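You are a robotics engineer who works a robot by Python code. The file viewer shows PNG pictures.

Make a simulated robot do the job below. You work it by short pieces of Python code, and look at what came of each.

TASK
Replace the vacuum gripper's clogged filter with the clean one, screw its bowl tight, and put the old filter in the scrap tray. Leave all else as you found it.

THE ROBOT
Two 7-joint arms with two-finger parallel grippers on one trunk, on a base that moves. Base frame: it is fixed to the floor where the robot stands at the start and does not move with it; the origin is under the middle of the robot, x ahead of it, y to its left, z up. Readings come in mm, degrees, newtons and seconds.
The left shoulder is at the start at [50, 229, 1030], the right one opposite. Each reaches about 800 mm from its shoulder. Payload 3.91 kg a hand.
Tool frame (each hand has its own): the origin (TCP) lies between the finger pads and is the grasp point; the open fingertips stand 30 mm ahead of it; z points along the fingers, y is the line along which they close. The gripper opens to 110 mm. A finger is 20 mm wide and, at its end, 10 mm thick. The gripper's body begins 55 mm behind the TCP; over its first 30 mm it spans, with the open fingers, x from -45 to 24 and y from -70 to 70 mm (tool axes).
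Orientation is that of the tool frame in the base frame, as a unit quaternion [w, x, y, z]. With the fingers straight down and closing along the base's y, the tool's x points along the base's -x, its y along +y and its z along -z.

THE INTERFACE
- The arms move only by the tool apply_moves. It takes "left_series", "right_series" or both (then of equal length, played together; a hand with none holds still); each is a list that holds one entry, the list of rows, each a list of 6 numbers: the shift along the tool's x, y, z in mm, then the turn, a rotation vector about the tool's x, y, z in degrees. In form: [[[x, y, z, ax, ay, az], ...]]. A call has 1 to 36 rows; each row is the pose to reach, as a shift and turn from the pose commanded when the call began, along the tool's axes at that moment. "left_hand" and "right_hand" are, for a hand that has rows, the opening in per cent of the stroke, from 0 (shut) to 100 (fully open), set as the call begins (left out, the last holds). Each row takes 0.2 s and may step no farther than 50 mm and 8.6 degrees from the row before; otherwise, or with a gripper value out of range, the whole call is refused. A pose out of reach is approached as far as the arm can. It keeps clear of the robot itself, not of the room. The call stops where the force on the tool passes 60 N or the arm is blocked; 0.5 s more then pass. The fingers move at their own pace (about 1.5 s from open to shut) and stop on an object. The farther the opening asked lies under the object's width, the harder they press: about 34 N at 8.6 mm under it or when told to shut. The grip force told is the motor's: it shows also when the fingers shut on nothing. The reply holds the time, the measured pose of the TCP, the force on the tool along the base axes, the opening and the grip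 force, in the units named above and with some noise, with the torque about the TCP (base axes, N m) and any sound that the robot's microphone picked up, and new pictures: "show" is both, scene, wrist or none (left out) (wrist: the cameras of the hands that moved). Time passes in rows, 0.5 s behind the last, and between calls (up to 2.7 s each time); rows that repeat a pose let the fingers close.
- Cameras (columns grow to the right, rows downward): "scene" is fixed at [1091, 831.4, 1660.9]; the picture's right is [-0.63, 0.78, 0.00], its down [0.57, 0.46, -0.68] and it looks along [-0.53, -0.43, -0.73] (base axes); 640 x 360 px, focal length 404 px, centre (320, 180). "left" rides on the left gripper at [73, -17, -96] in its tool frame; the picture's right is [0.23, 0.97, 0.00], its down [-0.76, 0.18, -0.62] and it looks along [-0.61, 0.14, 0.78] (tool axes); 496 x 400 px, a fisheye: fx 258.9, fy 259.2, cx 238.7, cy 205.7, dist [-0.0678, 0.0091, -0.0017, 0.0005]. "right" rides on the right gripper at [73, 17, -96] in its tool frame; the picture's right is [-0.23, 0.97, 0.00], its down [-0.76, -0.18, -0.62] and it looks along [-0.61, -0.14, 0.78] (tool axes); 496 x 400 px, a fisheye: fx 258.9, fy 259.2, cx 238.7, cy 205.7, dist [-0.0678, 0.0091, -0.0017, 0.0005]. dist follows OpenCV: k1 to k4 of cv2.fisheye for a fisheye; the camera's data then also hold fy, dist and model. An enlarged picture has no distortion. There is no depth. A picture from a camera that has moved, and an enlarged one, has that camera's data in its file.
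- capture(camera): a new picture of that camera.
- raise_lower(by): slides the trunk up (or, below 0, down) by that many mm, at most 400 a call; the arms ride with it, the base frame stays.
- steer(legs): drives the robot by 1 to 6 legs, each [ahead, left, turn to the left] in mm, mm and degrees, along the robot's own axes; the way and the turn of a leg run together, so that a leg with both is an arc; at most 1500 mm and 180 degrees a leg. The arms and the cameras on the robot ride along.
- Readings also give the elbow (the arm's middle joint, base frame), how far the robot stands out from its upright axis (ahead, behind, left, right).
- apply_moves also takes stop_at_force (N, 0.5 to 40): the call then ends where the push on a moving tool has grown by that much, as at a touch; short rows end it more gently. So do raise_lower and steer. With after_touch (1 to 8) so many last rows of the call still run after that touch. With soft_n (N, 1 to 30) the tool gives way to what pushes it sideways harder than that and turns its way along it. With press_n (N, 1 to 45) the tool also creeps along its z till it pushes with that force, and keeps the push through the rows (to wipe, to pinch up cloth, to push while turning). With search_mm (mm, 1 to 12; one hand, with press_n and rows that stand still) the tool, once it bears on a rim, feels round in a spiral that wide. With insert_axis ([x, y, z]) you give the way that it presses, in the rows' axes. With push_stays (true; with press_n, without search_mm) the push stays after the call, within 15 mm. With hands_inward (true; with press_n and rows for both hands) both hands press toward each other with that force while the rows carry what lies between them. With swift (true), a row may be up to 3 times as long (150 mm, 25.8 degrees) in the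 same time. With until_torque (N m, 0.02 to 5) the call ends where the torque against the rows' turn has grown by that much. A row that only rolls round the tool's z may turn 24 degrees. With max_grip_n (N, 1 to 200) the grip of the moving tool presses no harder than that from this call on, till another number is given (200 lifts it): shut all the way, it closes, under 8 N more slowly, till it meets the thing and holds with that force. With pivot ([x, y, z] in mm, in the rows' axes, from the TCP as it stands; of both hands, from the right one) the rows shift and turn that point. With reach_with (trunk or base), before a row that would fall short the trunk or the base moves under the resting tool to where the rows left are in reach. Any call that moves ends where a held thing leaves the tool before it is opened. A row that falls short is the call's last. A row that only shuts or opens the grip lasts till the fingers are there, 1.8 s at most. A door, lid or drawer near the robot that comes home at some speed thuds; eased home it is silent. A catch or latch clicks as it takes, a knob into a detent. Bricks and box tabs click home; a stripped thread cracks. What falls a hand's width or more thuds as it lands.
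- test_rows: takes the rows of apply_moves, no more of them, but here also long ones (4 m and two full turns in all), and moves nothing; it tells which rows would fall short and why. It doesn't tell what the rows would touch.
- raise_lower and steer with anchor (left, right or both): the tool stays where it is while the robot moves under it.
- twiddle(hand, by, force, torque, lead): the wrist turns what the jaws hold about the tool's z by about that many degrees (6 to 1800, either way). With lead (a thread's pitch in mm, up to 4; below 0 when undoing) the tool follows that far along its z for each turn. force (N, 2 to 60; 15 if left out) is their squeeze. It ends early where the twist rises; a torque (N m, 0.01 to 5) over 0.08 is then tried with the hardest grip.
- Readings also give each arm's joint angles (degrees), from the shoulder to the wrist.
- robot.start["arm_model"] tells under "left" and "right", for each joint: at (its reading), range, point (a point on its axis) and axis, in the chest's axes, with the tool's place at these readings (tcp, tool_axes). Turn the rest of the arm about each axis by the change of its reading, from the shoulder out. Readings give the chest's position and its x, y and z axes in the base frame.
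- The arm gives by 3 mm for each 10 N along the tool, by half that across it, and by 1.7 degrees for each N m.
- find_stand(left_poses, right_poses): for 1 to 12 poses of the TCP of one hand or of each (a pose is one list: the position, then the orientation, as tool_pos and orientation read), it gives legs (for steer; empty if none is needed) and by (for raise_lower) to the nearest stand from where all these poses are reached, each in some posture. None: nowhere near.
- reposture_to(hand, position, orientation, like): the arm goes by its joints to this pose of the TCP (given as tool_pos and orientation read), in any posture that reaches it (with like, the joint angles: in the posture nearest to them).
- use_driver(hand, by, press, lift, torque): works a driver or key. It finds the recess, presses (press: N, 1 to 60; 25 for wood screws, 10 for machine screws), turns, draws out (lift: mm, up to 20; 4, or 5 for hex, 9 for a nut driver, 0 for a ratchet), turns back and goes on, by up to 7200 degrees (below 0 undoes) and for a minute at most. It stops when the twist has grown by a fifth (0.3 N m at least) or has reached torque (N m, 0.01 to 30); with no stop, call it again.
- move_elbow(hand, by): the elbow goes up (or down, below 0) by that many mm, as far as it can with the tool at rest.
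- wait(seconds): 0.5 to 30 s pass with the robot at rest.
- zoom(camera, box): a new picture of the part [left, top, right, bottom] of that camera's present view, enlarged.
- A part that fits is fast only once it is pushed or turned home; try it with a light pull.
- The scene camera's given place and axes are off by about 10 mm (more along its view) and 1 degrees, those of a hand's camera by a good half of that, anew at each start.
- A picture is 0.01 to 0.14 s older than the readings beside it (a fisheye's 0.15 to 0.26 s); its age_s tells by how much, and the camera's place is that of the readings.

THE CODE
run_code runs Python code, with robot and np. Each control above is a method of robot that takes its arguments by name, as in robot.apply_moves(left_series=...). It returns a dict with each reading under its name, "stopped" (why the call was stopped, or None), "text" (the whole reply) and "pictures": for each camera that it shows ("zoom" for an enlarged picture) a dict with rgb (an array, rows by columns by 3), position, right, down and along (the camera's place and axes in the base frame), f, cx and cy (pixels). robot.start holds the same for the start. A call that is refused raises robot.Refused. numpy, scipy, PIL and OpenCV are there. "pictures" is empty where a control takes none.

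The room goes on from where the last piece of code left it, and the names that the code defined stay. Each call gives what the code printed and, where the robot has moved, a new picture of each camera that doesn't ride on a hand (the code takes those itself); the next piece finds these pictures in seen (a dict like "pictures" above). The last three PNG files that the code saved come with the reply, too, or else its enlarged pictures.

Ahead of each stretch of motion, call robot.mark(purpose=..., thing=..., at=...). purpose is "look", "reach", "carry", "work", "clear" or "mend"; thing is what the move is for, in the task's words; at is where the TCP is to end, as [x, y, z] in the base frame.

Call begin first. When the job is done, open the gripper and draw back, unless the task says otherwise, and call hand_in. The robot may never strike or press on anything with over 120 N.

Request:
begin()

```text
The code runs in /workdir/runs/start0.
time_s: 0.0
left_tool_pos: [213.7, 280.9, 1132.6]
left_orientation: [-0.001, 0.0, 1.0, 0.0]
left_wrist_force: [0.3, 0.1, 0.9]
left_moment: [-0.05, -0.04, 0.0]
left_width: 110.0
left_grip_force: 0.0
left_joint angles: [20.1, 128.6, 28.7, 120.2, -29.9, 105.7, -137.4]
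left_elbow: [-0.8, 465.5, 1222.8]
right_tool_pos: [416.0, 24.4, 1072.0]
right_orientation: [0.0, 0.0, 1.0, 0.001]
right_wrist_force: [0.1, 0.0, -0.2]
right_moment: [-0.01, -0.02, -0.01]
right_width: 109.8
right_grip_force: 0.1
right_joint angles: [119.6, 7.6, -86.0, 77.3, -62.5, 103.2, -106.0]
right_elbow: [319.0, -248.9, 1183.2]
trunk travel left (down, up): [-250.0, 253.0]
robot x, y, heading: [1.6, -0.6, 0.2]
stands out: [461.0, 295.0, 540.0, 310.0]
chest position: [-0.1, -1.2, 1031.2]
chest axes: [[1.0, 0.0, 0.0], [0.0, 1.0, 0.0], [0.0, 0.0, 1.0]]
at 0 s; pictures: scene
```

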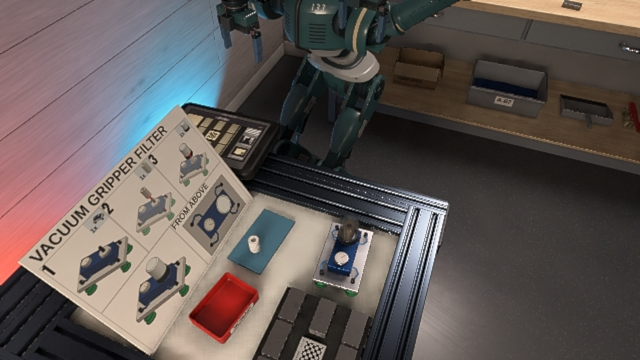

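```python
from PIL import Image
import json
def save(p,name): Image.fromarray(p['rgb']).save(name)
r=robot.zoom(camera='scene',box=[10,90,270,360]); save(r['pictures']['zoom'],'a.png'); print(r['text'])
r=robot.zoom(camera='scene',box=[290,205,400,305]); save(r['pictures']['zoom'],'b.png'); 
r=robot.zoom(camera='scene',box=[180,195,310,350]); save(r['pictures']['zoom'],'c.png');
print(robot.start.keys())
print(robot.start['arm_model'])
print({k:v for k,v in robot.start['pictures']['scene'].items() if k!='rgb'})
```

```text
1.33 times; it has an f, cx and cy of its own
dict_keys(['stopped', 'text', 'time_s', 'left_tool_pos', 'left_orientation', 'left_wrist_force', 'left_moment', 'left_width', 'left_grip_force', 'left_joint angles', 'left_elbow', 'right_tool_pos', 'right_orientation', 'right_wrist_force', 'right_moment', 'right_width', 'right_grip_force', 'right_joint angles', 'right_elbow', 'trunk travel left (down, up)', 'robot x, y, heading', 'stands out', 'chest position', 'chest axes', 'pictures', 'arm_model'])
{'left': {'at': [20.09, 128.56, 28.66, 120.18, -29.88, 105.69, -137.42], 'range': [[-66.0, 170.0], [-23.0, 147.0], [-147.0, 147.0], [2.0, 144.0], [-164.0, 164.0], [-115.0, 115.0], [-172.0, 172.0]], 'point': [[50.0, 164.6, 0.0], [50.0, 229.0, 0.0], [30.1, 301.7, 54.4], [-2.5, 465.4, 194.5], [68.9, 413.4, 237.2], [213.4, 280.5, 292.5], [213.4, 280.5, 237.5]], 'axis': [[0.0, -1.0, 0.0], [0.9392, 0.0, 0.3435], [0.2141, -0.782, -0.5854], [0.6861, 0.547, -0.4797], [-0.7087, 0.6515, -0.2707], [0.6768, 0.7362, -0.0002], [-0.0001, 0.0003, 1.0]], 'slides': [False, False, False, False, False, False, False], 'tcp': [213.5, 280.4, 102.5], 'tool_axes': [[-1.0, 0.0002, -0.0001], [0.0002, 1.0, -0.0003], [0.0001, -0.0003, -1.0]]}, 'right': {'at': [119.58, 7.58, -86.03, 77.34,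 -62.45, 103.22, -105.95], 'range': [[-66.0, 170.0], [-23.0, 147.0], [-147.0, 147.0], [2.0, 144.0], [-164.0, 164.0], [-115.0, 115.0], [-172.0, 172.0]], 'point': [[50.0, -164.6, 0.0], [50.0, -229.0, 0.0], [130.2, -241.3, 45.5], [318.8, -250.1, 154.2], [361.0, -167.2, 185.2], [415.5, 23.7, 232.0], [415.5, 23.8, 177.0]], 'axis': [[0.0, -1.0, 0.0], [0.4937, 0.0, -0.8697], [0.8621, -0.1319, 0.4893], [-0.5004, -0.0686, 0.8631], [0.2673, 0.9359, 0.2294], [-0.9616, 0.2746, 0.0002], [0.0, 0.0007, -1.0]], 'slides': [False, False, False, False, False, False, False], 'tcp': [415.5, 23.9, 42.0], 'tool_axes': [[-1.0, -0.0002, 0.0], [-0.0002, 1.0, 0.0007], [0.0, 0.0007, -1.0]]}}
{'position': array([1091. ,  831.4, 1660.9]), 'right': array([-0.6275,  0.7786,  0.    ]), 'down': array([ 0.5701,  0.4594, -0.6812]), 'along': array([-0.5304, -0.4274, -0.7321]), 'f': 403.6, 'cx': 320.0, 'cy': 180.0, 'age_s': 0.088}
at 0 s; pictures: a.png, b.png, c.png
```

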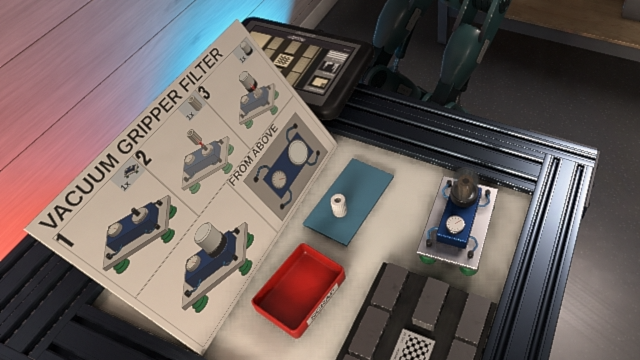

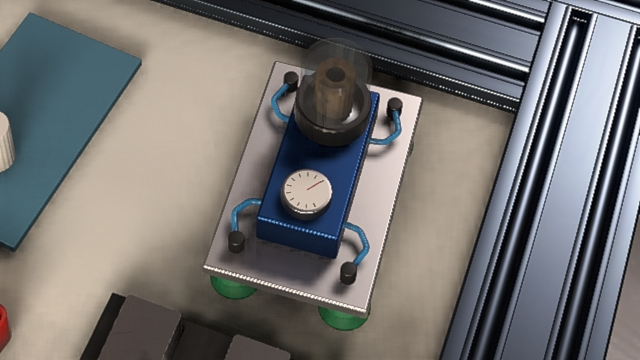

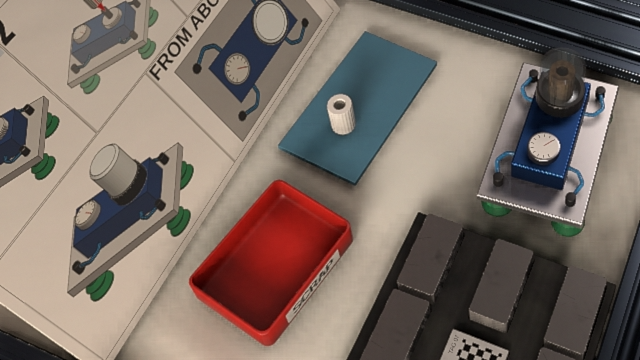

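```python
r=robot.zoom(camera='scene',box=[130,110,230,200]); save(r['pictures']['zoom'],'a.png')
r=robot.zoom(camera='scene',box=[60,190,200,330]); save(r['pictures']['zoom'],'b.png'); 
L=robot.capture(camera='left')['pictures']['left']; R=robot.capture(camera='right')['pictures']['right']
Image.fromarray(np.hstack([L['rgb'],R['rgb']])).save('c.png')
print({k:v for k,v in R.items() if k!='rgb'})
```

```text
{'position': array([ 342.4,   39.5, 1167.5]), 'right': array([ 2.281e-01,  9.736e-01, -2.000e-04]), 'down': array([ 0.7627, -0.1786,  0.6216]), 'along': array([ 0.6052, -0.142 , -0.7833]), 'f': 258.9, 'cx': 238.7, 'cy': 205.7, 'fy': 259.2, 'dist': array([-0.0678,  0.0091, -0.0017,  0.0005]), 'model': 'fisheye', 'age_s': 0.219}
at 0 s; pictures: a.png, b.png, c.png
```

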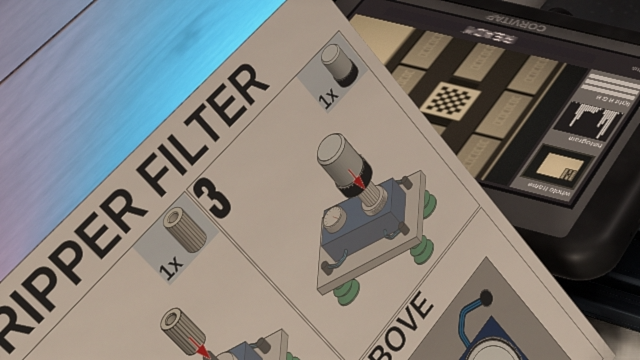

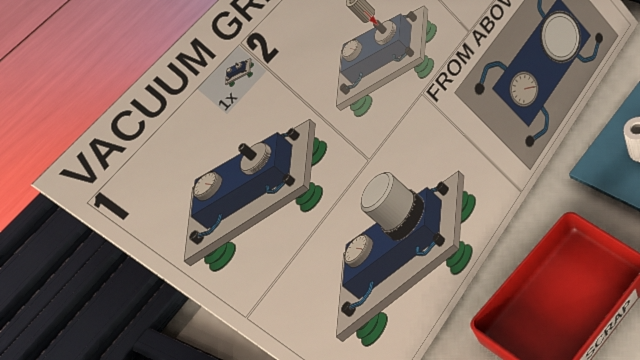

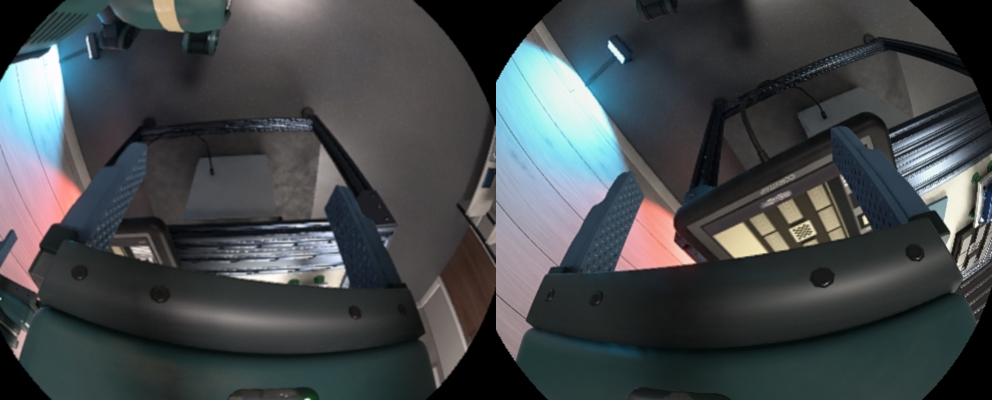

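```python
import cv2
from scipy.spatial.transform import Rotation as Rot
def ray(p,u,v):
    if p.get('model')=='fisheye':
        K=np.array([[p['f'],0,p['cx']],[0,p['fy'],p['cy']],[0,0,1]])
        x,y=cv2.fisheye.undistortPoints(np.array([[[u,v]]],float),K,np.array(p['dist'],float))[0,0]
    else:
        x=(u-p['cx'])/p['f']; y=(v-p['cy'])/p.get('fy',p['f'])
    d=x*np.array(p['right'])+y*np.array(p['down'])+np.array(p['along'])
    return np.array(p['position'],float), d/np.linalg.norm(d)
def onz(p,u,v,z):
    o,d=ray(p,u,v); return o+d*(z-o[2])/d[2]
def proj(p,X):
    X=np.array(X,float)-p['position']; c=np.array([X@p['right'],X@p['down'],X@p['along']])
    if p.get('model')=='fisheye':
        K=np.array([[p['f'],0,p['cx']],[0,p['fy'],p['cy']],[0,0,1]])
        return cv2.fisheye.projectPoints(c.reshape(1,1,3),np.zeros(3),np.zeros(3),K,np.array(p['dist'],float))[0].ravel()
    return np.array([p['cx']+p['f']*c[0]/c[2],p['cy']+p.get('fy',p['f'])*c[1]/c[2]])
def tri(rays):
    A=np.zeros((3,3));b=np.zeros(3)
    for o,d in rays:
        M=np.eye(3)-np.outer(d,d);A+=M;b+=M@o
    X=np.linalg.solve(A,b)
    return X,[float(np.linalg.norm(np.cross(X-o,d))) for o,d in rays]
np.set_printoptions(precision=1,suppress=True)
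zl=robot.zoom(camera='left',box=[240,200,400,310])['pictures']['zoom']; save(zl,'a.png')
zr=robot.zoom(camera='right',box=[400,130,496,300])['pictures']['zoom']; save(zr,'b.png')
zs=robot.zoom(camera='scene',box=[290,180,460,310])['pictures']['zoom']; save(zs,'c.png')
print(zl['rgb'].shape,zr['rgb'].shape)
```

```text
(496, 496, 3) (496, 496, 3)
at 0 s; pictures: a.png, b.png, c.png
```

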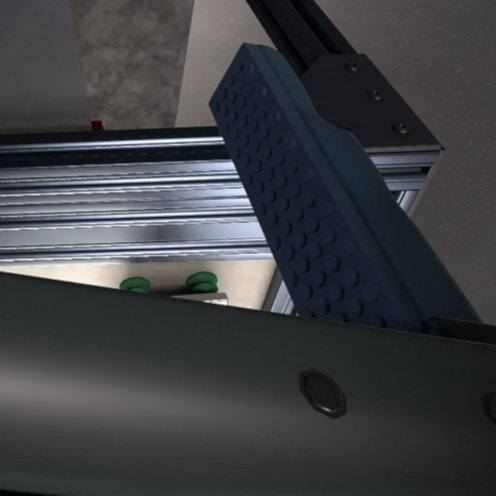

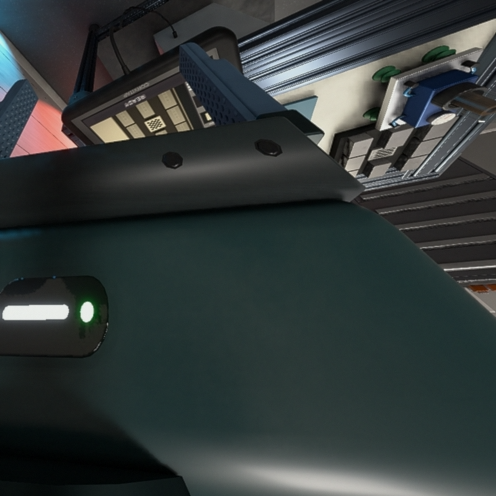

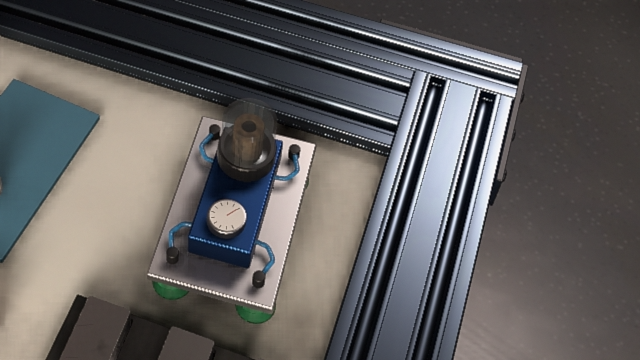

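```python
zr=robot.zoom(camera='right',box=[446,170,496,250])['pictures']['zoom']; save(zr,'b.png')
print({k:v for k,v in zr.items() if k!='rgb'})
zl=robot.zoom(camera='left',box=[280,255,345,300])['pictures']['zoom']; save(zl,'a.png')
zs=robot.zoom(camera='scene',box=[300,210,390,300])['pictures']['zoom']; save(zs,'c.png')
```

```text
{'position': array([ 342.4,   39.5, 1167.5]), 'right': array([ 0.2,  1. , -0. ]), 'down': array([ 0.8, -0.2,  0.6]), 'along': array([ 0.6, -0.1, -0.8]), 'f': 663.6, 'cx': -736.4, 'cy': 226.3, 'age_s': 0.219}
at 0 s; pictures: b.png, a.png, c.png
```

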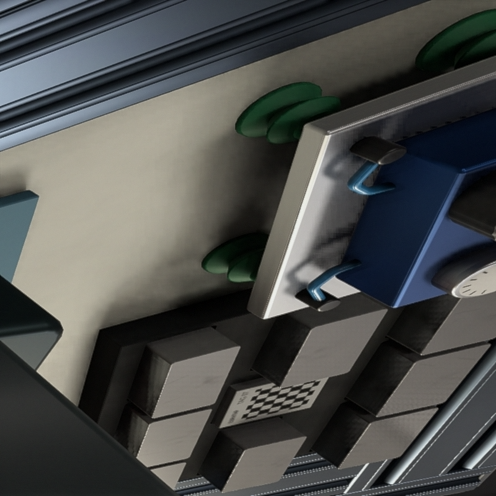

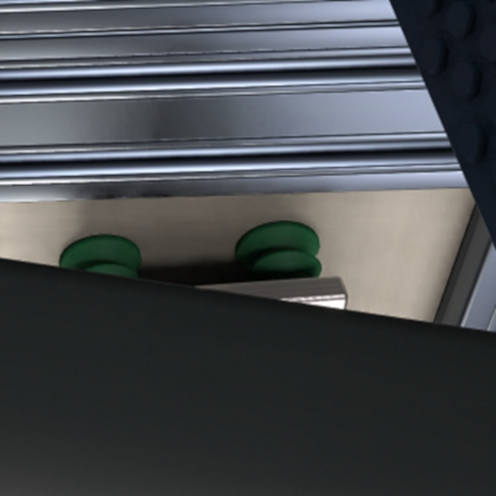

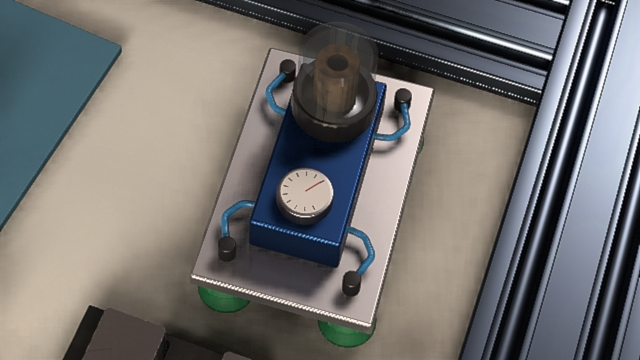

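```python
print(tri([ray(zs,272,48),ray(zr,327,132)]))
print(tri([ray(zs,191,277),ray(zr,263,319)]))
print(tri([ray(zs,434,88),ray(zl,346,296)]))
print('mat',tri([ray(zs,122,45),ray(zr,38,195)]))
print('tray',tri([ray(zs,91,306),ray(zr,101,329)]))
print('fitting',tri([ray(zs,288,66),ray(zr,390,153)]))
print('fitting',tri([ray(zs,227,244),ray(zr,329,305)]))
print('blue',tri([ray(zs,252,222),ray(zr,394,308)]))
```

```text
(array([617.2, 493.3, 891.5]), [3.3019858824341703, 3.3019858824341948])
(array([763.8, 552.5, 890.8]), [3.643079925840595, 3.6430799258408726])
(array([587.6, 588. , 899.9]), [3.2768123604341604, 3.276812360434082])
mat (array([656.6, 409.6, 864.8]), [4.469897987991272, 4.469897987991213])
tray (array([798.2, 510.7, 859.8]), [4.24658092437387, 4.246580924373645])
fitting (array([627.6, 513.2, 901.7]), [3.6653270475504924, 3.6653270475505386])
fitting (array([741.3, 559.2, 902.3]), [3.8148675501772957, 3.8148675501773313])
blue (array([729.8, 566.2, 916.8]), [3.3703249336002807, 3.3703249336003482])
at 0 s; pictures: none, as the robot has not moved
```

```python
z1=robot.zoom(camera='scene',box=[325,210,375,270])['pictures']['zoom']; save(z1,'a.png')
z2=robot.zoom(camera='scene',box=[225,215,285,275])['pictures']['zoom']; save(z2,'b.png')
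S=robot.capture(camera='scene')['pictures']['scene']
Image.fromarray(S['rgb']).resize((1920,1080),Image.LANCZOS).save('c.png')
print(z1['f'],z2['f'])
```

```text
2421.8 2421.8
at 0 s; pictures: a.png, b.png, c.png
```

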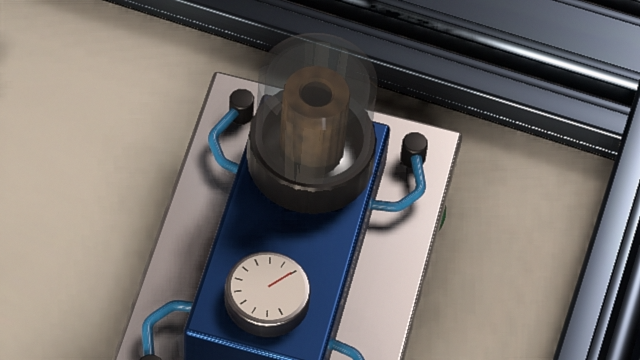

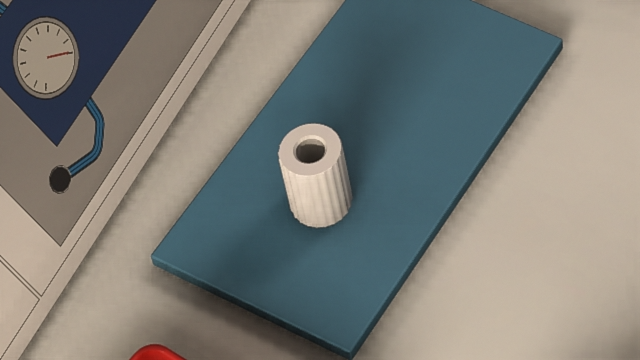

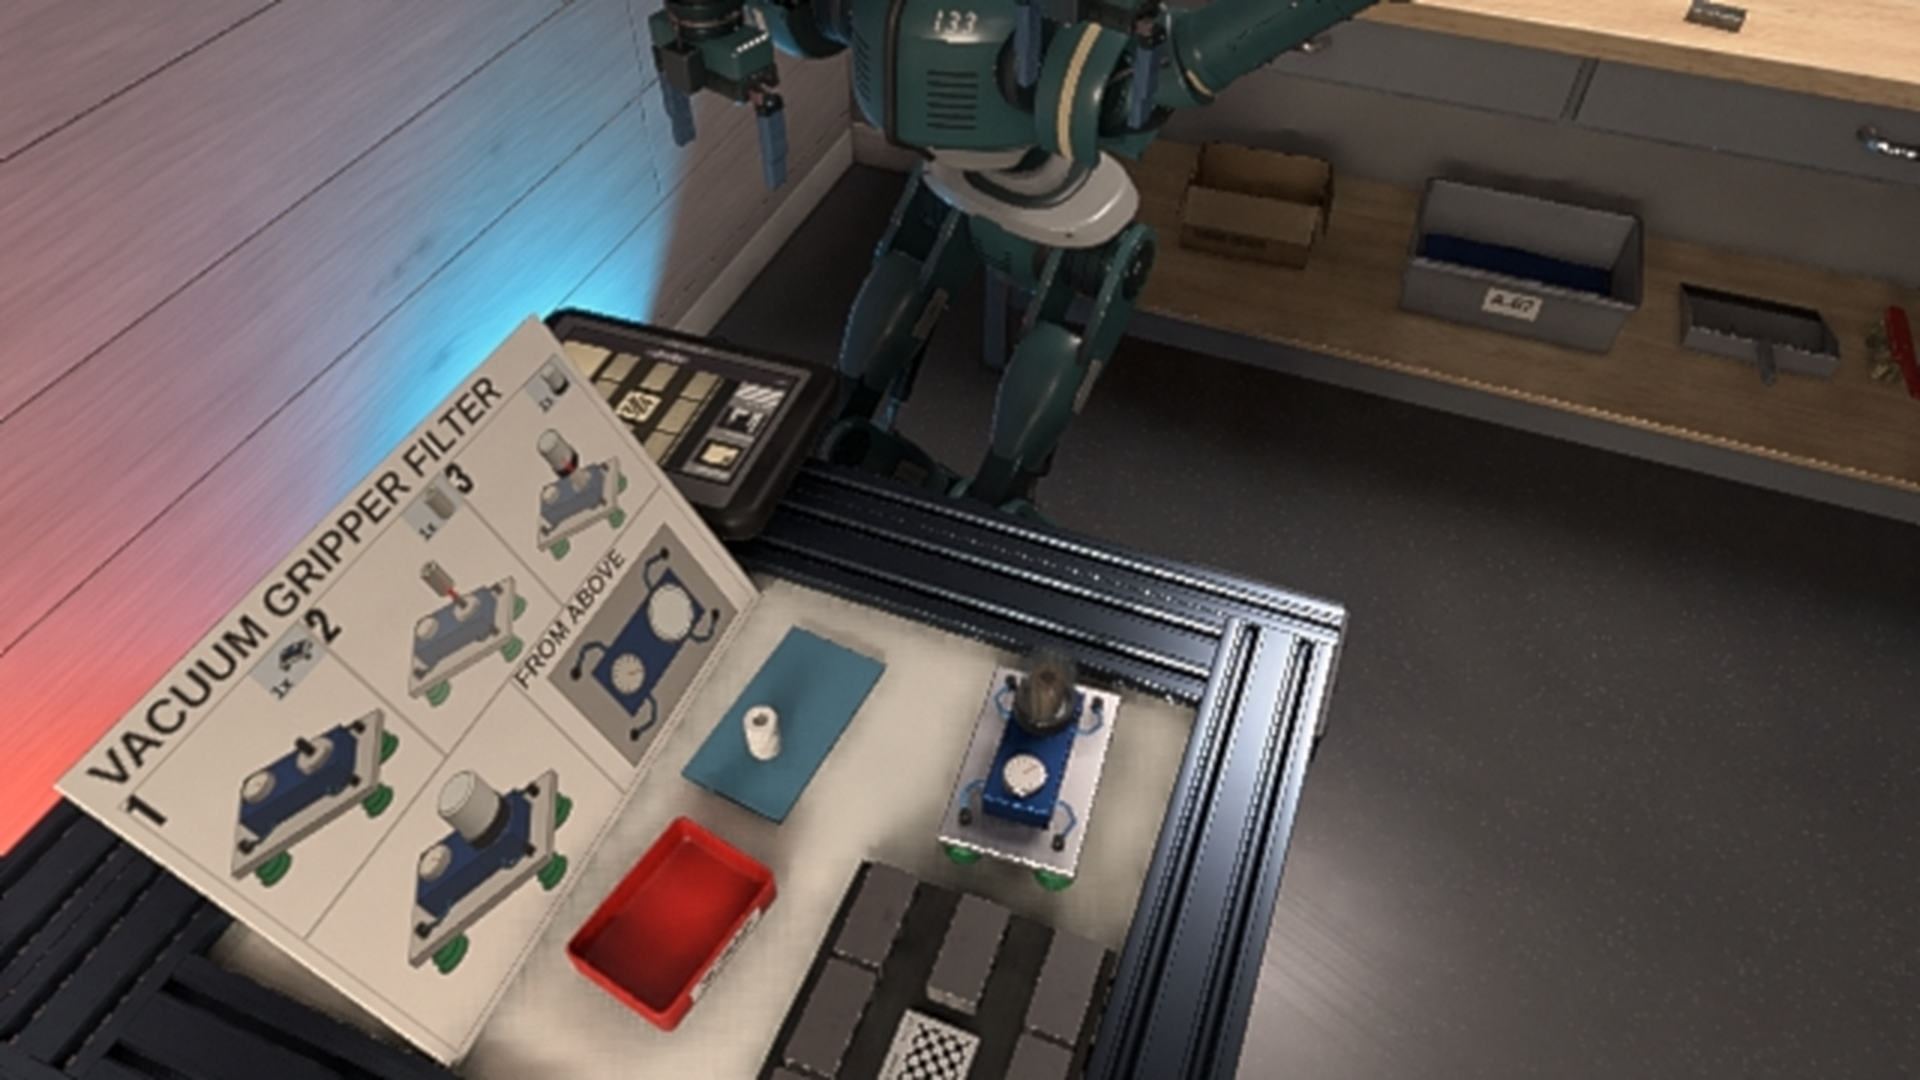

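```python
def s3(u,v,z): return onz(S,u/3-1/3,v/3-1/3,z)
print('bench corner',s3(1345,610,875),s3(1345,610,900))
print('bench near edge',s3(815,462,875),s3(815,462,900))
print('bench left edge',s3(1237,1070,875))
print('inner',s3(1195,705,855),s3(760,575,855),s3(1100,1000,855))
print('mat',[s3(*p,862) for p in [(793,627),(886,666),(782,818),(682,773)]])
print('tray',[s3(*p,885) for p in [(680,815),(778,868),(668,1018),(565,950)]])
print('sheet bottom',s3(760,595,855),s3(455,1062,855))
for z in (1000,1050,1100,1150): print('sheet top',z,s3(535,315,z),s3(55,788,z))
print('filter base',onz(z2,320,200,862),'top',[onz(z2,310,150,z) for z in (890,900,905)])
print('bowl collar',[onz(z1,312,152,z) for z in (920,930,940)])
print('bowl top',[onz(z1,317,85,z) for z in (970,980,990)])
print('old filter top',[onz(z1,315,94,z) for z in (960,970,980)])
print('gauge',onz(z1,267,286,930))
print('plate',[onz(zs,*p,892) for p in [(272,48),(434,88),(371,322),(191,275)]])
zl=robot.zoom(camera='left',box=[330,180,410,260])['pictures']['zoom']; save(zl,'a.png')
zs2=robot.zoom(camera='scene',box=[400,180,470,240])['pictures']['zoom']; save(zs2,'b.png')
```

```text
bench corner [380.5 674.1 875. ] [403.1 679.1 900. ]
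bench near edge [528.8 201.4 875. ] [546.7 221.4 900. ]
bench left edge [767.1 793.8 875. ]
inner [529.4 621.5 855. ] [650.9 248.1 855. ] [776.6 698.1 855. ]
mat [array([678.7, 316.7, 862. ]), array([660.2, 405.1, 862. ]), array([814.6, 437.9, 862. ]), array([834.9, 350.9, 862. ])]
tray [array([867.1, 390. , 885. ]), array([852.5, 474.8, 885. ]), array([971.6, 494.2, 885. ]), array([984.1, 406.5, 885. ])]
sheet bottom [667.4 264.7 855. ] [1073.  395.  855.]
sheet top 1000 [ 636.5  -28.5 1000. ] [1133.1  136.2 1000. ]
sheet top 1050 [ 670.9   36.6 1050. ] [1129.9  188.8 1050. ]
sheet top 1100 [ 705.3  101.6 1100. ] [1126.7  241.4 1100. ]
sheet top 1150 [ 739.6  166.7 1150. ] [1123.5  294.  1150. ]
filter base [777.2 383.6 862. ] top [array([774.6, 380.2, 890. ]), array([778.7, 386.1, 900. ]), array([780.8, 389. , 905. ])]
bowl collar [array([645.1, 554. , 920. ]), array([651.1, 557.7, 930. ]), array([657.1, 561.4, 940. ])]
bowl top [array([650.9, 557.1, 970. ]), array([657.2, 561.1, 980. ]), array([663.6, 565.1, 990. ])]
old filter top [array([648.2, 554.9, 960. ]), array([654.5, 558.9, 970. ]), array([660.8, 562.8, 980. ])]
gauge [706.9 578.9 930. ]
plate [array([620.6, 491.9, 892. ]), array([584.4, 582.9, 892. ]), array([728.5, 639.9, 892. ]), array([766.2, 549.9, 892. ])]
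at 0 s; pictures: a.png, b.png
```

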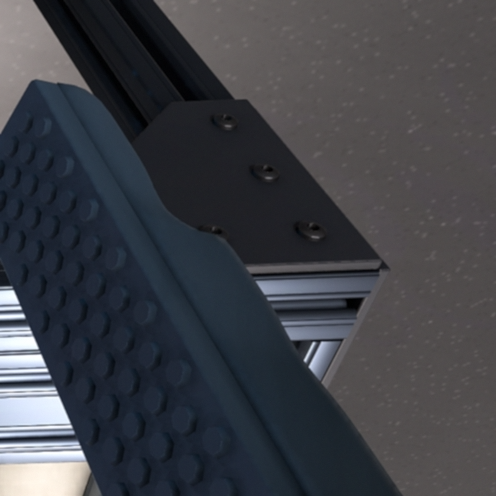

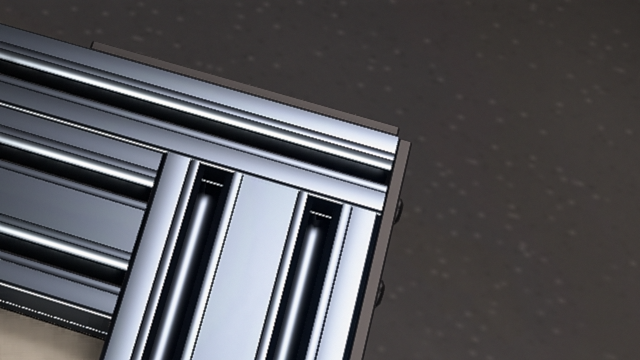

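```python
print('corner',tri([ray(zl,385,268),ray(zs2,403,138)]))
def qdown(yaw,tilt=0,tdir=0):
    # fingers down; yaw = turn about base z from the standard pose; tilt: fingers lean toward azimuth tdir
    R0=Rot.from_quat([0,1,0,0])
    a=np.radians(tdir)
    R=Rot.from_rotvec(np.radians(tilt)*np.array([np.sin(a),-np.cos(a),0]))*Rot.from_euler('z',yaw,degrees=True)*R0
    return R
def wxyz(R): q=R.as_quat(); return [float(q[3]),float(q[0]),float(q[1]),float(q[2])]
print(qdown(0,30,0).as_matrix())
lp=[[655,560,965]+wxyz(qdown(20)),[655,560,1050]+wxyz(qdown(20))]
rp=[[655,560,960]+wxyz(qdown(40)),[655,560,1030]+wxyz(qdown(40)),[779,386,895]+wxyz(qdown(20)),[900,440,900]+wxyz(qdown(20,20,20))]
for a,b in ((lp,rp),(lp,rp[:3]),(lp,rp[:2])):
    r=robot.find_stand(left_poses=a,right_poses=b); print(r['text'])
r=robot.find_stand(left_poses=lp+rp[2:]); print(r['text'])
za=robot.zoom(camera='left',box=[60,0,340,240])['pictures']['zoom']; save(za,'a.png')
zb=robot.zoom(camera='scene',box=[230,0,420,190])['pictures']['zoom']; save(zb,'b.png')
zc=robot.zoom(camera='right',box=[120,0,440,260])['pictures']['zoom']; save(zc,'c.png')
```

```text
corner (array([384.1, 677.8, 881.7]), [1.2198207547307296, 1.2198207547308417])
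[[-0.9  0.   0.5]
 [ 0.   1.   0. ]
 [-0.5  0.  -0.9]]
legs: None
by: None
legs: [[150.0, 375.0, 0.0], [0.0, 0.0, 15.0]]
by: 100.0
legs: [[150.0, 375.0, 0.0], [0.0, 0.0, 15.0]]
by: 200.0
legs: [[225.0, 75.0, 0.0], [0.0, 0.0, -30.0]]
by: 0.0
at 0 s; pictures: scene, a.png, b.png, c.png
```

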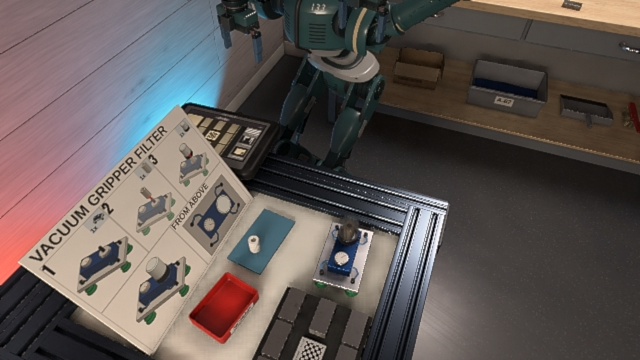

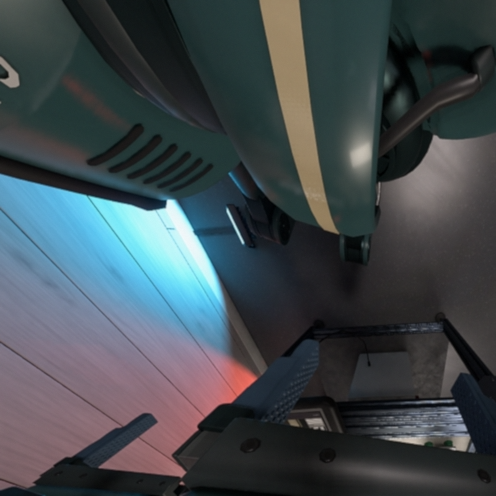

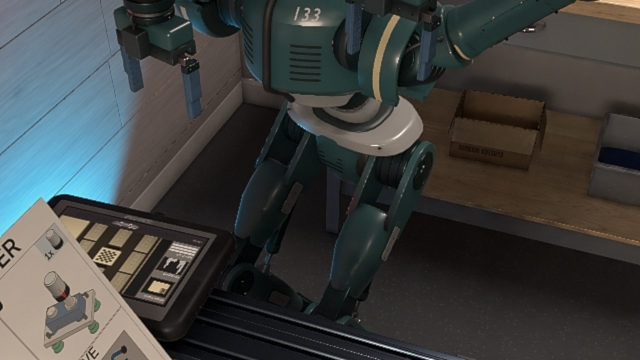

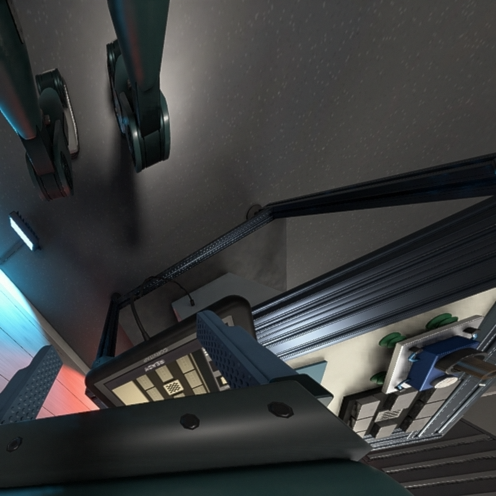

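```python
print('left toe',tri([ray(za,354,264),ray(zc,150,168)]))
print('left toe z',[onz(zc,150,168,z) for z in (0,50,100)])
print('right toe z',[onz(zc,60,198,z) for z in (0,50,100)])
print('bench foot L',tri([ray(za,440,318),ray(zc,255,210)]))
print('bench foot R',tri([ray(za,318,324),ray(zc,116,297)]))
print('bar',tri([ray(za,440,328),ray(zc,270,213)]))
print('tablet corner',tri([ray(zb,232,237),ray(zc,243,300)]))
C=np.array([384,677.]); th=np.radians(17.3); U=np.array([np.cos(th),np.sin(th)]); V=np.array([-np.sin(th),np.cos(th)])
def uv(p): d=np.array(p[:2])-C; return np.array([d@U,d@V])
def xy(u,v): return C+u*U+v*V
print(uv([150,375]),uv([225,75]),uv([0,0]))
AM=robot.start['arm_model']
def fk(side,q):
    m=AM[side]; R=np.eye(3); t=np.zeros(3); pts=[]
    for i in range(7):
        p=np.array(m['point'][i]); a=np.array(m['axis'][i]); a=a/np.linalg.norm(a)
        pts.append(R@p+t)
        Ri=Rot.from_rotvec(a*np.radians(q[i]-m['at'][i])).as_matrix()
        t=t+R@(p-Ri@p); R=R@Ri
    return R@np.array(m['tcp'])+t, R@np.array(m['tool_axes']).T, pts
for e in (2,10,20,30,40,60):
    q=list(AM['left']['at']); q[3]=e; p,R,pts=fk('left',q); print(e,np.linalg.norm(pts[5]-pts[1]))
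```

```text
left toe (array([221.4, 148. , 408.1]), [10.225700904937764, 10.22570090493772])
left toe z [array([145.4, 195. ,   0. ]), array([153.8, 188.4,  50. ]), array([162.3, 181.7, 100. ])]
right toe z [array([ 141.6, -242.2,   -0. ]), array([ 150.2, -230.1,   50. ]), array([ 158.8, -218.1,  100. ])]
bench foot L (array([408.7, 653.2,  79.2]), [14.712324095807737, 14.712324095807803])
bench foot R (array([638.2, -88.6,  49.1]), [7.712139786722173, 7.712139786722119])
bar (array([421.5, 620.9, 242.1]), [11.584568272171348, 11.584568272171417])
tablet corner (array([455.7, 175.6, 920.2]), [7.0677991794193495, 7.067799179419107])
[-313.2 -218.8] [-330.8 -527.5] [-568.  -532.2]
2 610.5644448031584
10 611.1290051264784
20 607.6499602306117
30 599.5475831444467
40 586.8835895280897
60 548.2906475271685
at 0 s; pictures: none, as the robot has not moved
```

```python
def ony(p,u,v,y):
    o,d=ray(p,u,v); return o+d*(y-o[1])/d[1]
print('chest',ony(zb,308,15,0),ony(zb,305,95,0),'disc',ony(zb,325,135,0))
print('knee L',[ony(zb,362,225,y) for y in (120,150,180,210)])
print('knee R',[ony(zb,262,185,y) for y in (-120,-150,-180,-210)])
print('hip joint L',[ony(zb,425,168,y) for y in (150,180,210,240)])
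zb2=robot.zoom(camera='scene',box=[260,40,400,190])['pictures']['zoom']; save(zb2,'b.png')
zc2=robot.zoom(camera='right',box=[100,0,240,70])['pictures']['zoom']; save(zc2,'c.png')
for u0,v0 in [(-285,-250)]:
    print(xy(u0,v0))
```

```text
chest [  66.2    0.  1074.2] [ 75.7   0.  926.7] disc [ 12.4   0.  810.8]
knee L [array([ 36.5, 120. , 655.2]), array([ 81. , 150. , 697.6]), array([125.4, 180. , 740. ]), array([169.9, 210. , 782.4])]
knee R [array([  78.9, -120. ,  671.9]), array([  46.9, -150. ,  640.8]), array([  15. , -180. ,  609.6]), array([ -16.9, -210. ,  578.4])]
hip joint L [array([-146.6,  150. ,  711.6]), array([-92.1, 180. , 753.4]), array([-37.6, 210. , 795.2]), array([ 16.9, 240. , 837. ])]
[186.2 353.6]
at 0 s; pictures: b.png, c.png
```

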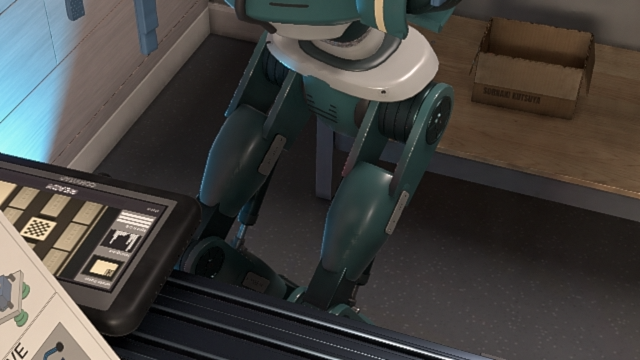

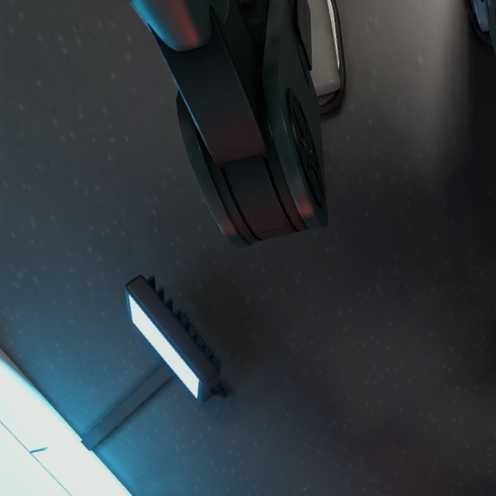

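```python
def show(r,keys=None):
    print(r['text'])
tgt=xy(-275,-250); d=tgt-np.array([1.6,-0.6]); a=np.radians(17)
c,s=np.cos(a/2+np.radians(.2)),np.sin(a/2+np.radians(.2))
leg=np.array([c*d[0]+s*d[1],-s*d[0]+c*d[1]])*(a/2)/np.sin(a/2)
print(tgt,leg)
robot.mark(purpose='reach',thing="the vacuum gripper's bowl",at=[655,560,965])
r=robot.raise_lower(by=100); print(r['stopped'])
r=robot.steer(legs=[[float(leg[0]),float(leg[1]),17.0]]); show(r)
L=robot.capture(camera='left')['pictures']['left']; R=robot.capture(camera='right')['pictures']['right']
Image.fromarray(np.hstack([L['rgb'],R['rgb']])).save('c.png')
```

```text
[195.8 356.5] [246.9 324.8]
None
time_s: 9.3
left_tool_pos: [312.9, 659.1, 1232.7]
left_orientation: [0.0, -0.138, 0.99, 0.0]
left_wrist_force: [0.0, 0.2, 0.7]
left_moment: [0.02, 0.01, 0.0]
left_width: 110.0
left_grip_force: 0.0
left_joint angles: [20.0, 128.8, 28.8, 119.7, -29.7, 106.0, -137.6]
left_elbow: [55.6, 775.4, 1323.6]
right_tool_pos: [577.8, 468.4, 1171.6]
right_orientation: [0.0, -0.137, 0.991, 0.0]
right_wrist_force: [-0.5, -0.4, -0.4]
right_moment: [0.01, -0.03, -0.02]
right_width: 109.8
right_grip_force: 0.0
right_joint angles: [119.8, 7.5, -85.9, 76.9, -62.3, 103.5, -106.1]
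right_elbow: [556.1, 176.8, 1284.2]
trunk travel left (down, up): [-347.0, 156.0]
robot x, y, heading: [187.3, 332.0, 15.9]
stands out: [461.0, 295.0, 539.0, 309.0]
chest position: [184.6, 331.0, 1127.6]
chest axes: [[0.9621, 0.2726, 0.0], [-0.2726, 0.9621, 0.0], [0.0, 0.0, 1.0]]
stops so far: 1
stopped in leg 1: the robot was blocked (the scanner: something stands in the base's way); the commanded pose is now the measured one
at 9 s; pictures: scene, c.png
```

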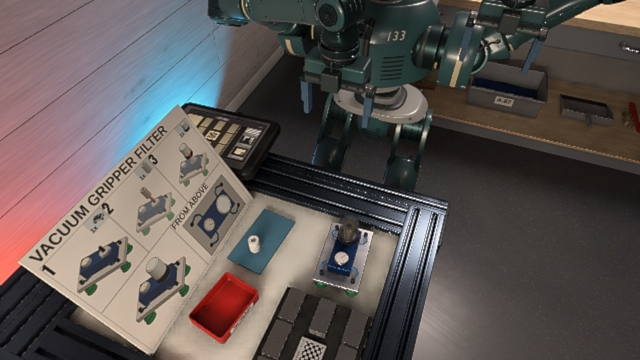

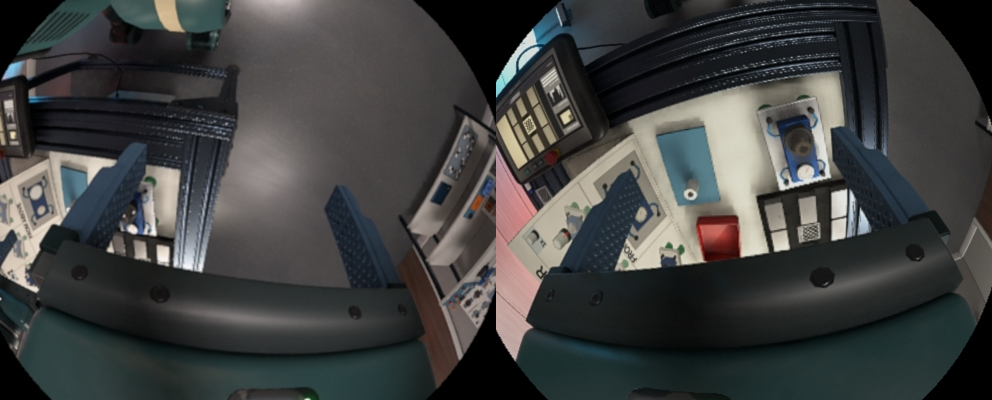

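```python
r1=robot.zoom(camera='right',box=[250,90,350,190])['pictures']['zoom']; save(r1,'a.png')
r2=robot.zoom(camera='right',box=[165,160,225,220])['pictures']['zoom']; save(r2,'b.png')
r3=robot.zoom(camera='right',box=[130,100,290,270])['pictures']['zoom']; save(r3,'c.png')
print(r1['f'],r2['f'],r3['f'])
```

```text
1052.5 1850.3 660.8
at 9 s; pictures: a.png, b.png, c.png
```

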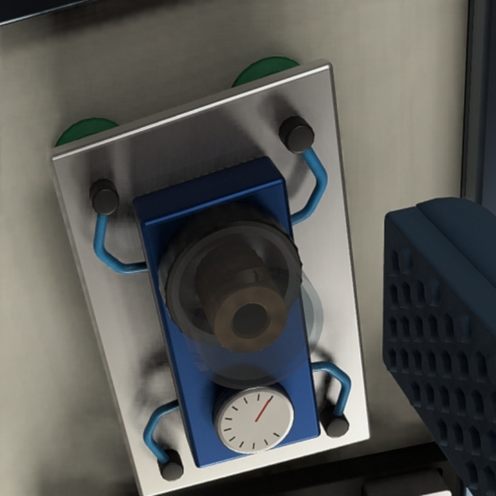

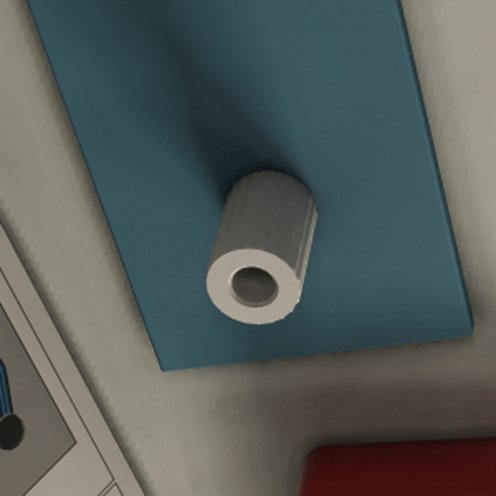

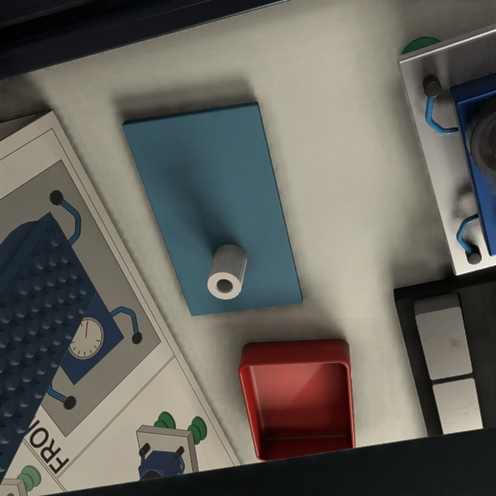

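```python
from scipy.optimize import least_squares
OBS=[]  # (cam, pic, name, u, v)
def add(cam,p,**k):
    for n,(u,v) in k.items(): OBS.append((cam,p,n,u,v))
add('right',r1,pNL=(53,158),pNH=(329,66),pFH=(369,437),oldtop=(249,320),gauge=(255,420),fNL=(105,200),fNH=(298,137),fFH=(337,424),fFL=(172,470))
add('right',r2,newtop=(254,286),mFL=(163,371),mFH=(473,333))
add('right',r3,mNH=(257,103))
add('scene',z1,pNL=(216,72),pNH=(461,132),oldtop=(315,94),gauge=(267,286),fNL=(241,98),fNH=(414,141))
add('scene',zs,fFL=(227,243),fFH=(351,279),pFH=(371,322),pFL=(191,275))
add('scene',z2,newtop=(310,150),mNH=(562,41),mFH=(351,351),mFL=(152,257))
add('right',zr,pNL=(327,132),pFL=(263,319),mNH=(38,195),fNL=(392,153),fFL=(331,305))
def corr(p,x):
    q=dict(p); B=np.array([p['right'],p['down'],p['along']]).T
    q['position']=p['position']+B@x[:3]
    B2=B@Rot.from_rotvec(np.radians(x[3:])).as_matrix()
    q['right'],q['down'],q['along']=B2.T
    return q
CAM={'scene':np.zeros(6),'left':np.zeros(6),'right':np.zeros(6)}; PTS={}
def bundle(extra=None,verbose=True):
    names=sorted({o[2] for o in OBS}); names=[n for n in names if sum(o[2]==n for o in OBS)>1]
    X0=[tri([ray(o[1],o[3],o[4]) for o in OBS if o[2]==n])[0] for n in names]
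    cams=['scene','left','right']
    def res(x):
        cx={c:x[6*i:6*i+6] for i,c in enumerate(cams)}
        P={n:x[18+3*i:21+3*i] for i,n in enumerate(names)}
        out=[]
        for c,p,n,u,v in OBS:
            if n in P:
                sig=max(1.0,p['f']/1500)
                out+=list((proj(corr(p,cx[c]),P[n])-[u,v])/sig)
        out+=list(cx['scene']/[7,7,12,.7,.7,.7])+list(cx['left']/[3.5,3.5,5,.45,.45,.45])+list(cx['right']/[3.5,3.5,5,.45,.45,.45])
        if extra: out+=list(extra(cx,P))
        return np.array(out)
    s=least_squares(res,np.r_[np.zeros(18),np.ravel(X0)],loss='soft_l1',f_scale=1.5)
    cov=np.linalg.inv(s.jac.T@s.jac); sd=np.sqrt(np.diag(cov))
    for i,c in enumerate(cams): CAM[c]=s.x[6*i:6*i+6]
    for i,n in enumerate(names):
        PTS[n]=s.x[18+3*i:21+3*i]
        if verbose: print(n,PTS[n],sd[18+3*i:21+3*i])
    print({c:np.round(v,2).tolist() for c,v in CAM.items()},'rms',np.sqrt(np.mean(s.fun**2)),'max',np.abs(s.fun).max())
    return s
s=bundle()
```

```text
fFH [720.2 627.3 892.1] [5.6 3.7 4.9]
fFL [744.3 563.2 894.3] [5.6 3.9 4.9]
fNH [607.4 583.6 892.9] [5.2 3.5 4.9]
fNL [631.6 520.1 893.7] [5.2 3.7 4.8]
gauge [705.3 584.8 917.1] [5.4 3.7 4.7]
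mFH [816.4 446.1 856. ] [5.9 4.4 5. ]
mFL [833.8 358.2 856.3] [5.9 4.8 5. ]
mNH [659.8 415.7 854.9] [5.5 4.  4.7]
newtop [776.6 392.7 892.3] [5.6 4.4 4.8]
oldtop [648.7 563.1 951.1] [5.  3.5 4.6]
pFH [730.6 646.5 883.6] [5.7 3.7 4.9]
pFL [766.4 555.4 882.3] [5.7 4.  5. ]
pNH [586.7 591.8 882.5] [5.2 3.4 5.1]
pNL [621.5 500.8 882.2] [5.2 3.7 4.8]
{'scene': [3.02, 0.57, 6.41, -0.58, 0.34, 0.94], 'left': [-0.0, 0.0, 0.0, 0.0, -0.0, 0.0], 'right': [0.41, 1.06, 0.45, 0.36, -0.57, -0.01]} rms 0.44794816247771657 max 1.4561872685473873
at 9 s; pictures: none, as the robot has not moved
```

```python
from PIL import ImageDraw, ImageEnhance
def q2R(q): return Rot.from_quat([q[1],q[2],q[3],q[0]])
def pose(r,h): return np.array(r[h+'_tool_pos'],float), q2R(r[h+'_orientation'])
last=r
def bright(a,g=0.6): return (255*(a/255.)**g).astype(np.uint8)
FZ={}
ims=[]
for h in ('left','right'):
    p0,R0=pose(last,h); row=[]
    for sgn,box in ((-1,[85,130,165,210]),(1,[305,115,385,195])):
        if h=='left' and sgn==1: box=[305,165,385,245]
        if h=='right' and sgn==-1: box=[85,155,165,235]
        z=robot.zoom(camera=h,box=box)['pictures']['zoom']; FZ[h,sgn]=z
        im=Image.fromarray(bright(z['rgb'])); d=ImageDraw.Draw(im)
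        for x in (-10,10):
            for yy in (55,65):
                u,v=proj(z,p0+R0.apply([x,sgn*yy,30])); d.ellipse([u-2,v-2,u+2,v+2],outline=(255,0,0)); print(h,sgn,x,yy,u,v)
        row.append(np.array(im))
    ims.append(np.hstack(row))
Image.fromarray(ims[0]).save('a.png');Image.fromarray(ims[1]).save('b.png')
```

```text
left -1 -10 55 375.27546358579605 256.97051513440323
left -1 -10 65 291.57383552031774 240.76914020856694
left -1 10 55 372.3176247889297 105.74929300640736
left -1 10 65 280.6810033466295 86.3630821003776
left 1 -10 55 69.65091655454592 223.91100047873303
left 1 -10 65 142.67270033702874 238.04517354270115
left 1 10 55 141.75945596449208 90.70396074641192
left 1 10 65 220.12577841929675 107.28276986363119
right -1 -10 55 475.0200395717262 294.82663616305564
right -1 -10 65 406.1936129563439 307.98168669127534
right -1 10 55 408.20600779313753 170.79056992280343
right -1 10 65 334.3979594050189 186.17337942483272
right 1 -10 55 152.9304070173731 351.30360183202686
right 1 -10 65 235.55376512459117 335.51149254839993
right 1 10 55 155.7245857995676 203.6677876866758
right 1 10 65 246.03372353936965 184.84588015108073
at 9 s; pictures: a.png, b.png
```

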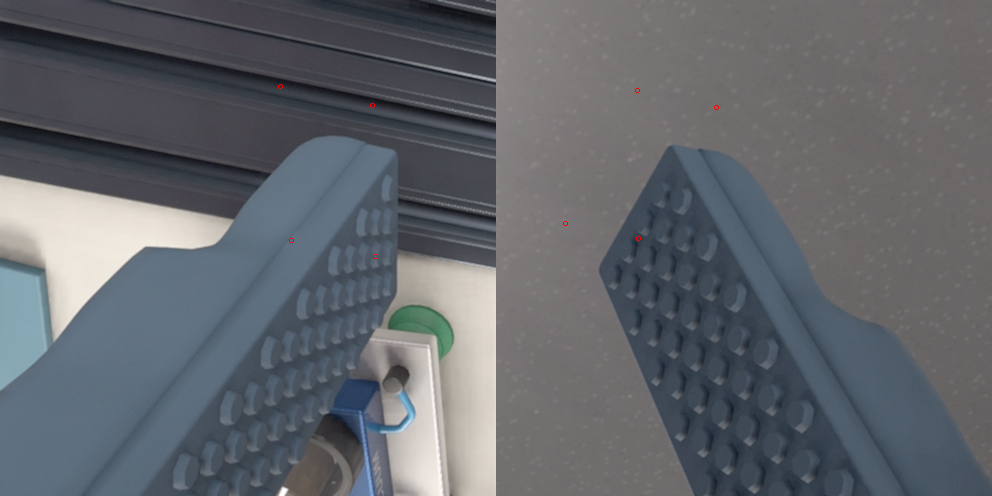

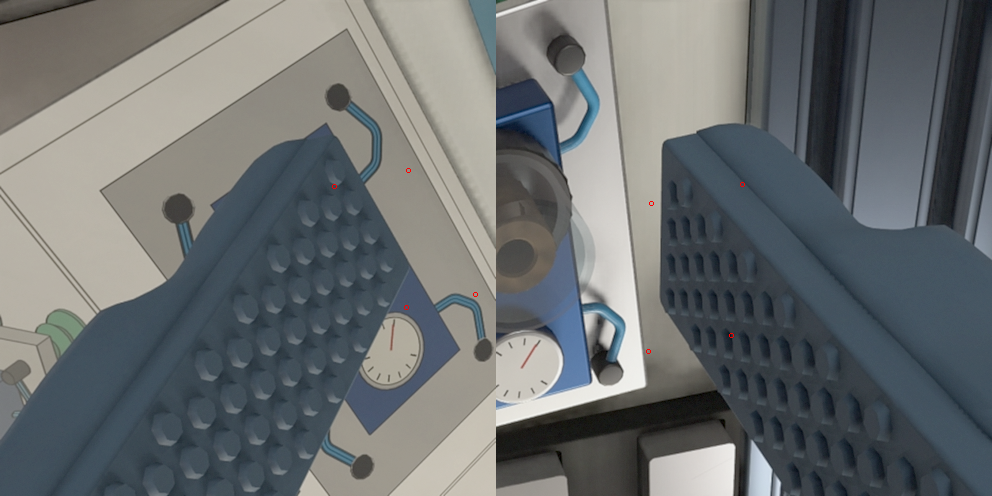

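```python
FOBS=[]
for h,sgn,x,u,v in [('left',-1,10,397,151),('left',-1,-10,397,297),('left',1,10,176,146),('left',1,-10,103,270),('right',-1,10,332,134),('right',-1,-10,409,267),('right',1,10,168,141),('right',1,-10,165,305)]:
    p0,R0=pose(last,h); FOBS.append((h,FZ[h,sgn],p0,R0,np.array([x,sgn*55.5,30.]),u,v))
def fextra(cx,P):
    out=[]
    for h,z,p0,R0,X,u,v in FOBS: out+=list((proj(corr(z,cx[h]),p0+R0.apply(X))-[u,v])/5)
    return out
add('left',FZ['left',-1],pNH=(437,343),fNH=(394,386))
s=bundle(fextra)
print(np.round(np.array(fextra(CAM,PTS))*5).reshape(-1,2))
```

```text
fFH [729.8 634.  885.8] [2.7 0.7 2.6]
fFL [754.3 570.  887.8] [2.6 0.9 2.5]
fNH [617.3 589.4 887.2] [2.2 0.6 2.7]
fNL [641.7 526.4 886.6] [2.1 0.8 2.2]
gauge [714.9 591.3 910.8] [2.4 0.7 2.3]
mFH [827.3 453.2 849.4] [2.8 1.6 2.5]
mFL [845.3 365.3 849.5] [2.7 2.  2.4]
mNH [670.9 422.  847.2] [2.2 1.3 1.8]
newtop [787.6 399.5 885.5] [2.4 1.6 2.1]
oldtop [658.3 569.2 944.6] [2.  0.6 2.1]
pFH [740.1 653.3 877.3] [2.8 0.7 2.7]
pFL [776.5 562.1 876. ] [2.7 1.1 2.6]
pNH [596.5 598.5 873.4] [2.2 0.7 2.8]
pNL [631.8 507.1 874.9] [2.1 0.9 2.1]
{'scene': [3.68, 3.05, 3.48, -1.26, 0.19, 0.76], 'left': [-2.94, -4.15, 0.68, 0.59, -0.14, -0.2], 'right': [4.81, 3.56, 11.82, 0.13, -0.31, -0.17]} rms 0.6927550033625296 max 2.3634653685435087
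[[-0.  0.]
 [ 0.  2.]
 [ 1. -5.]
 [-1.  2.]
 [ 0. -4.]
 [ 2.  0.]
 [-0.  0.]
 [-1.  3.]]
at 9 s; pictures: none, as the robot has not moved
```

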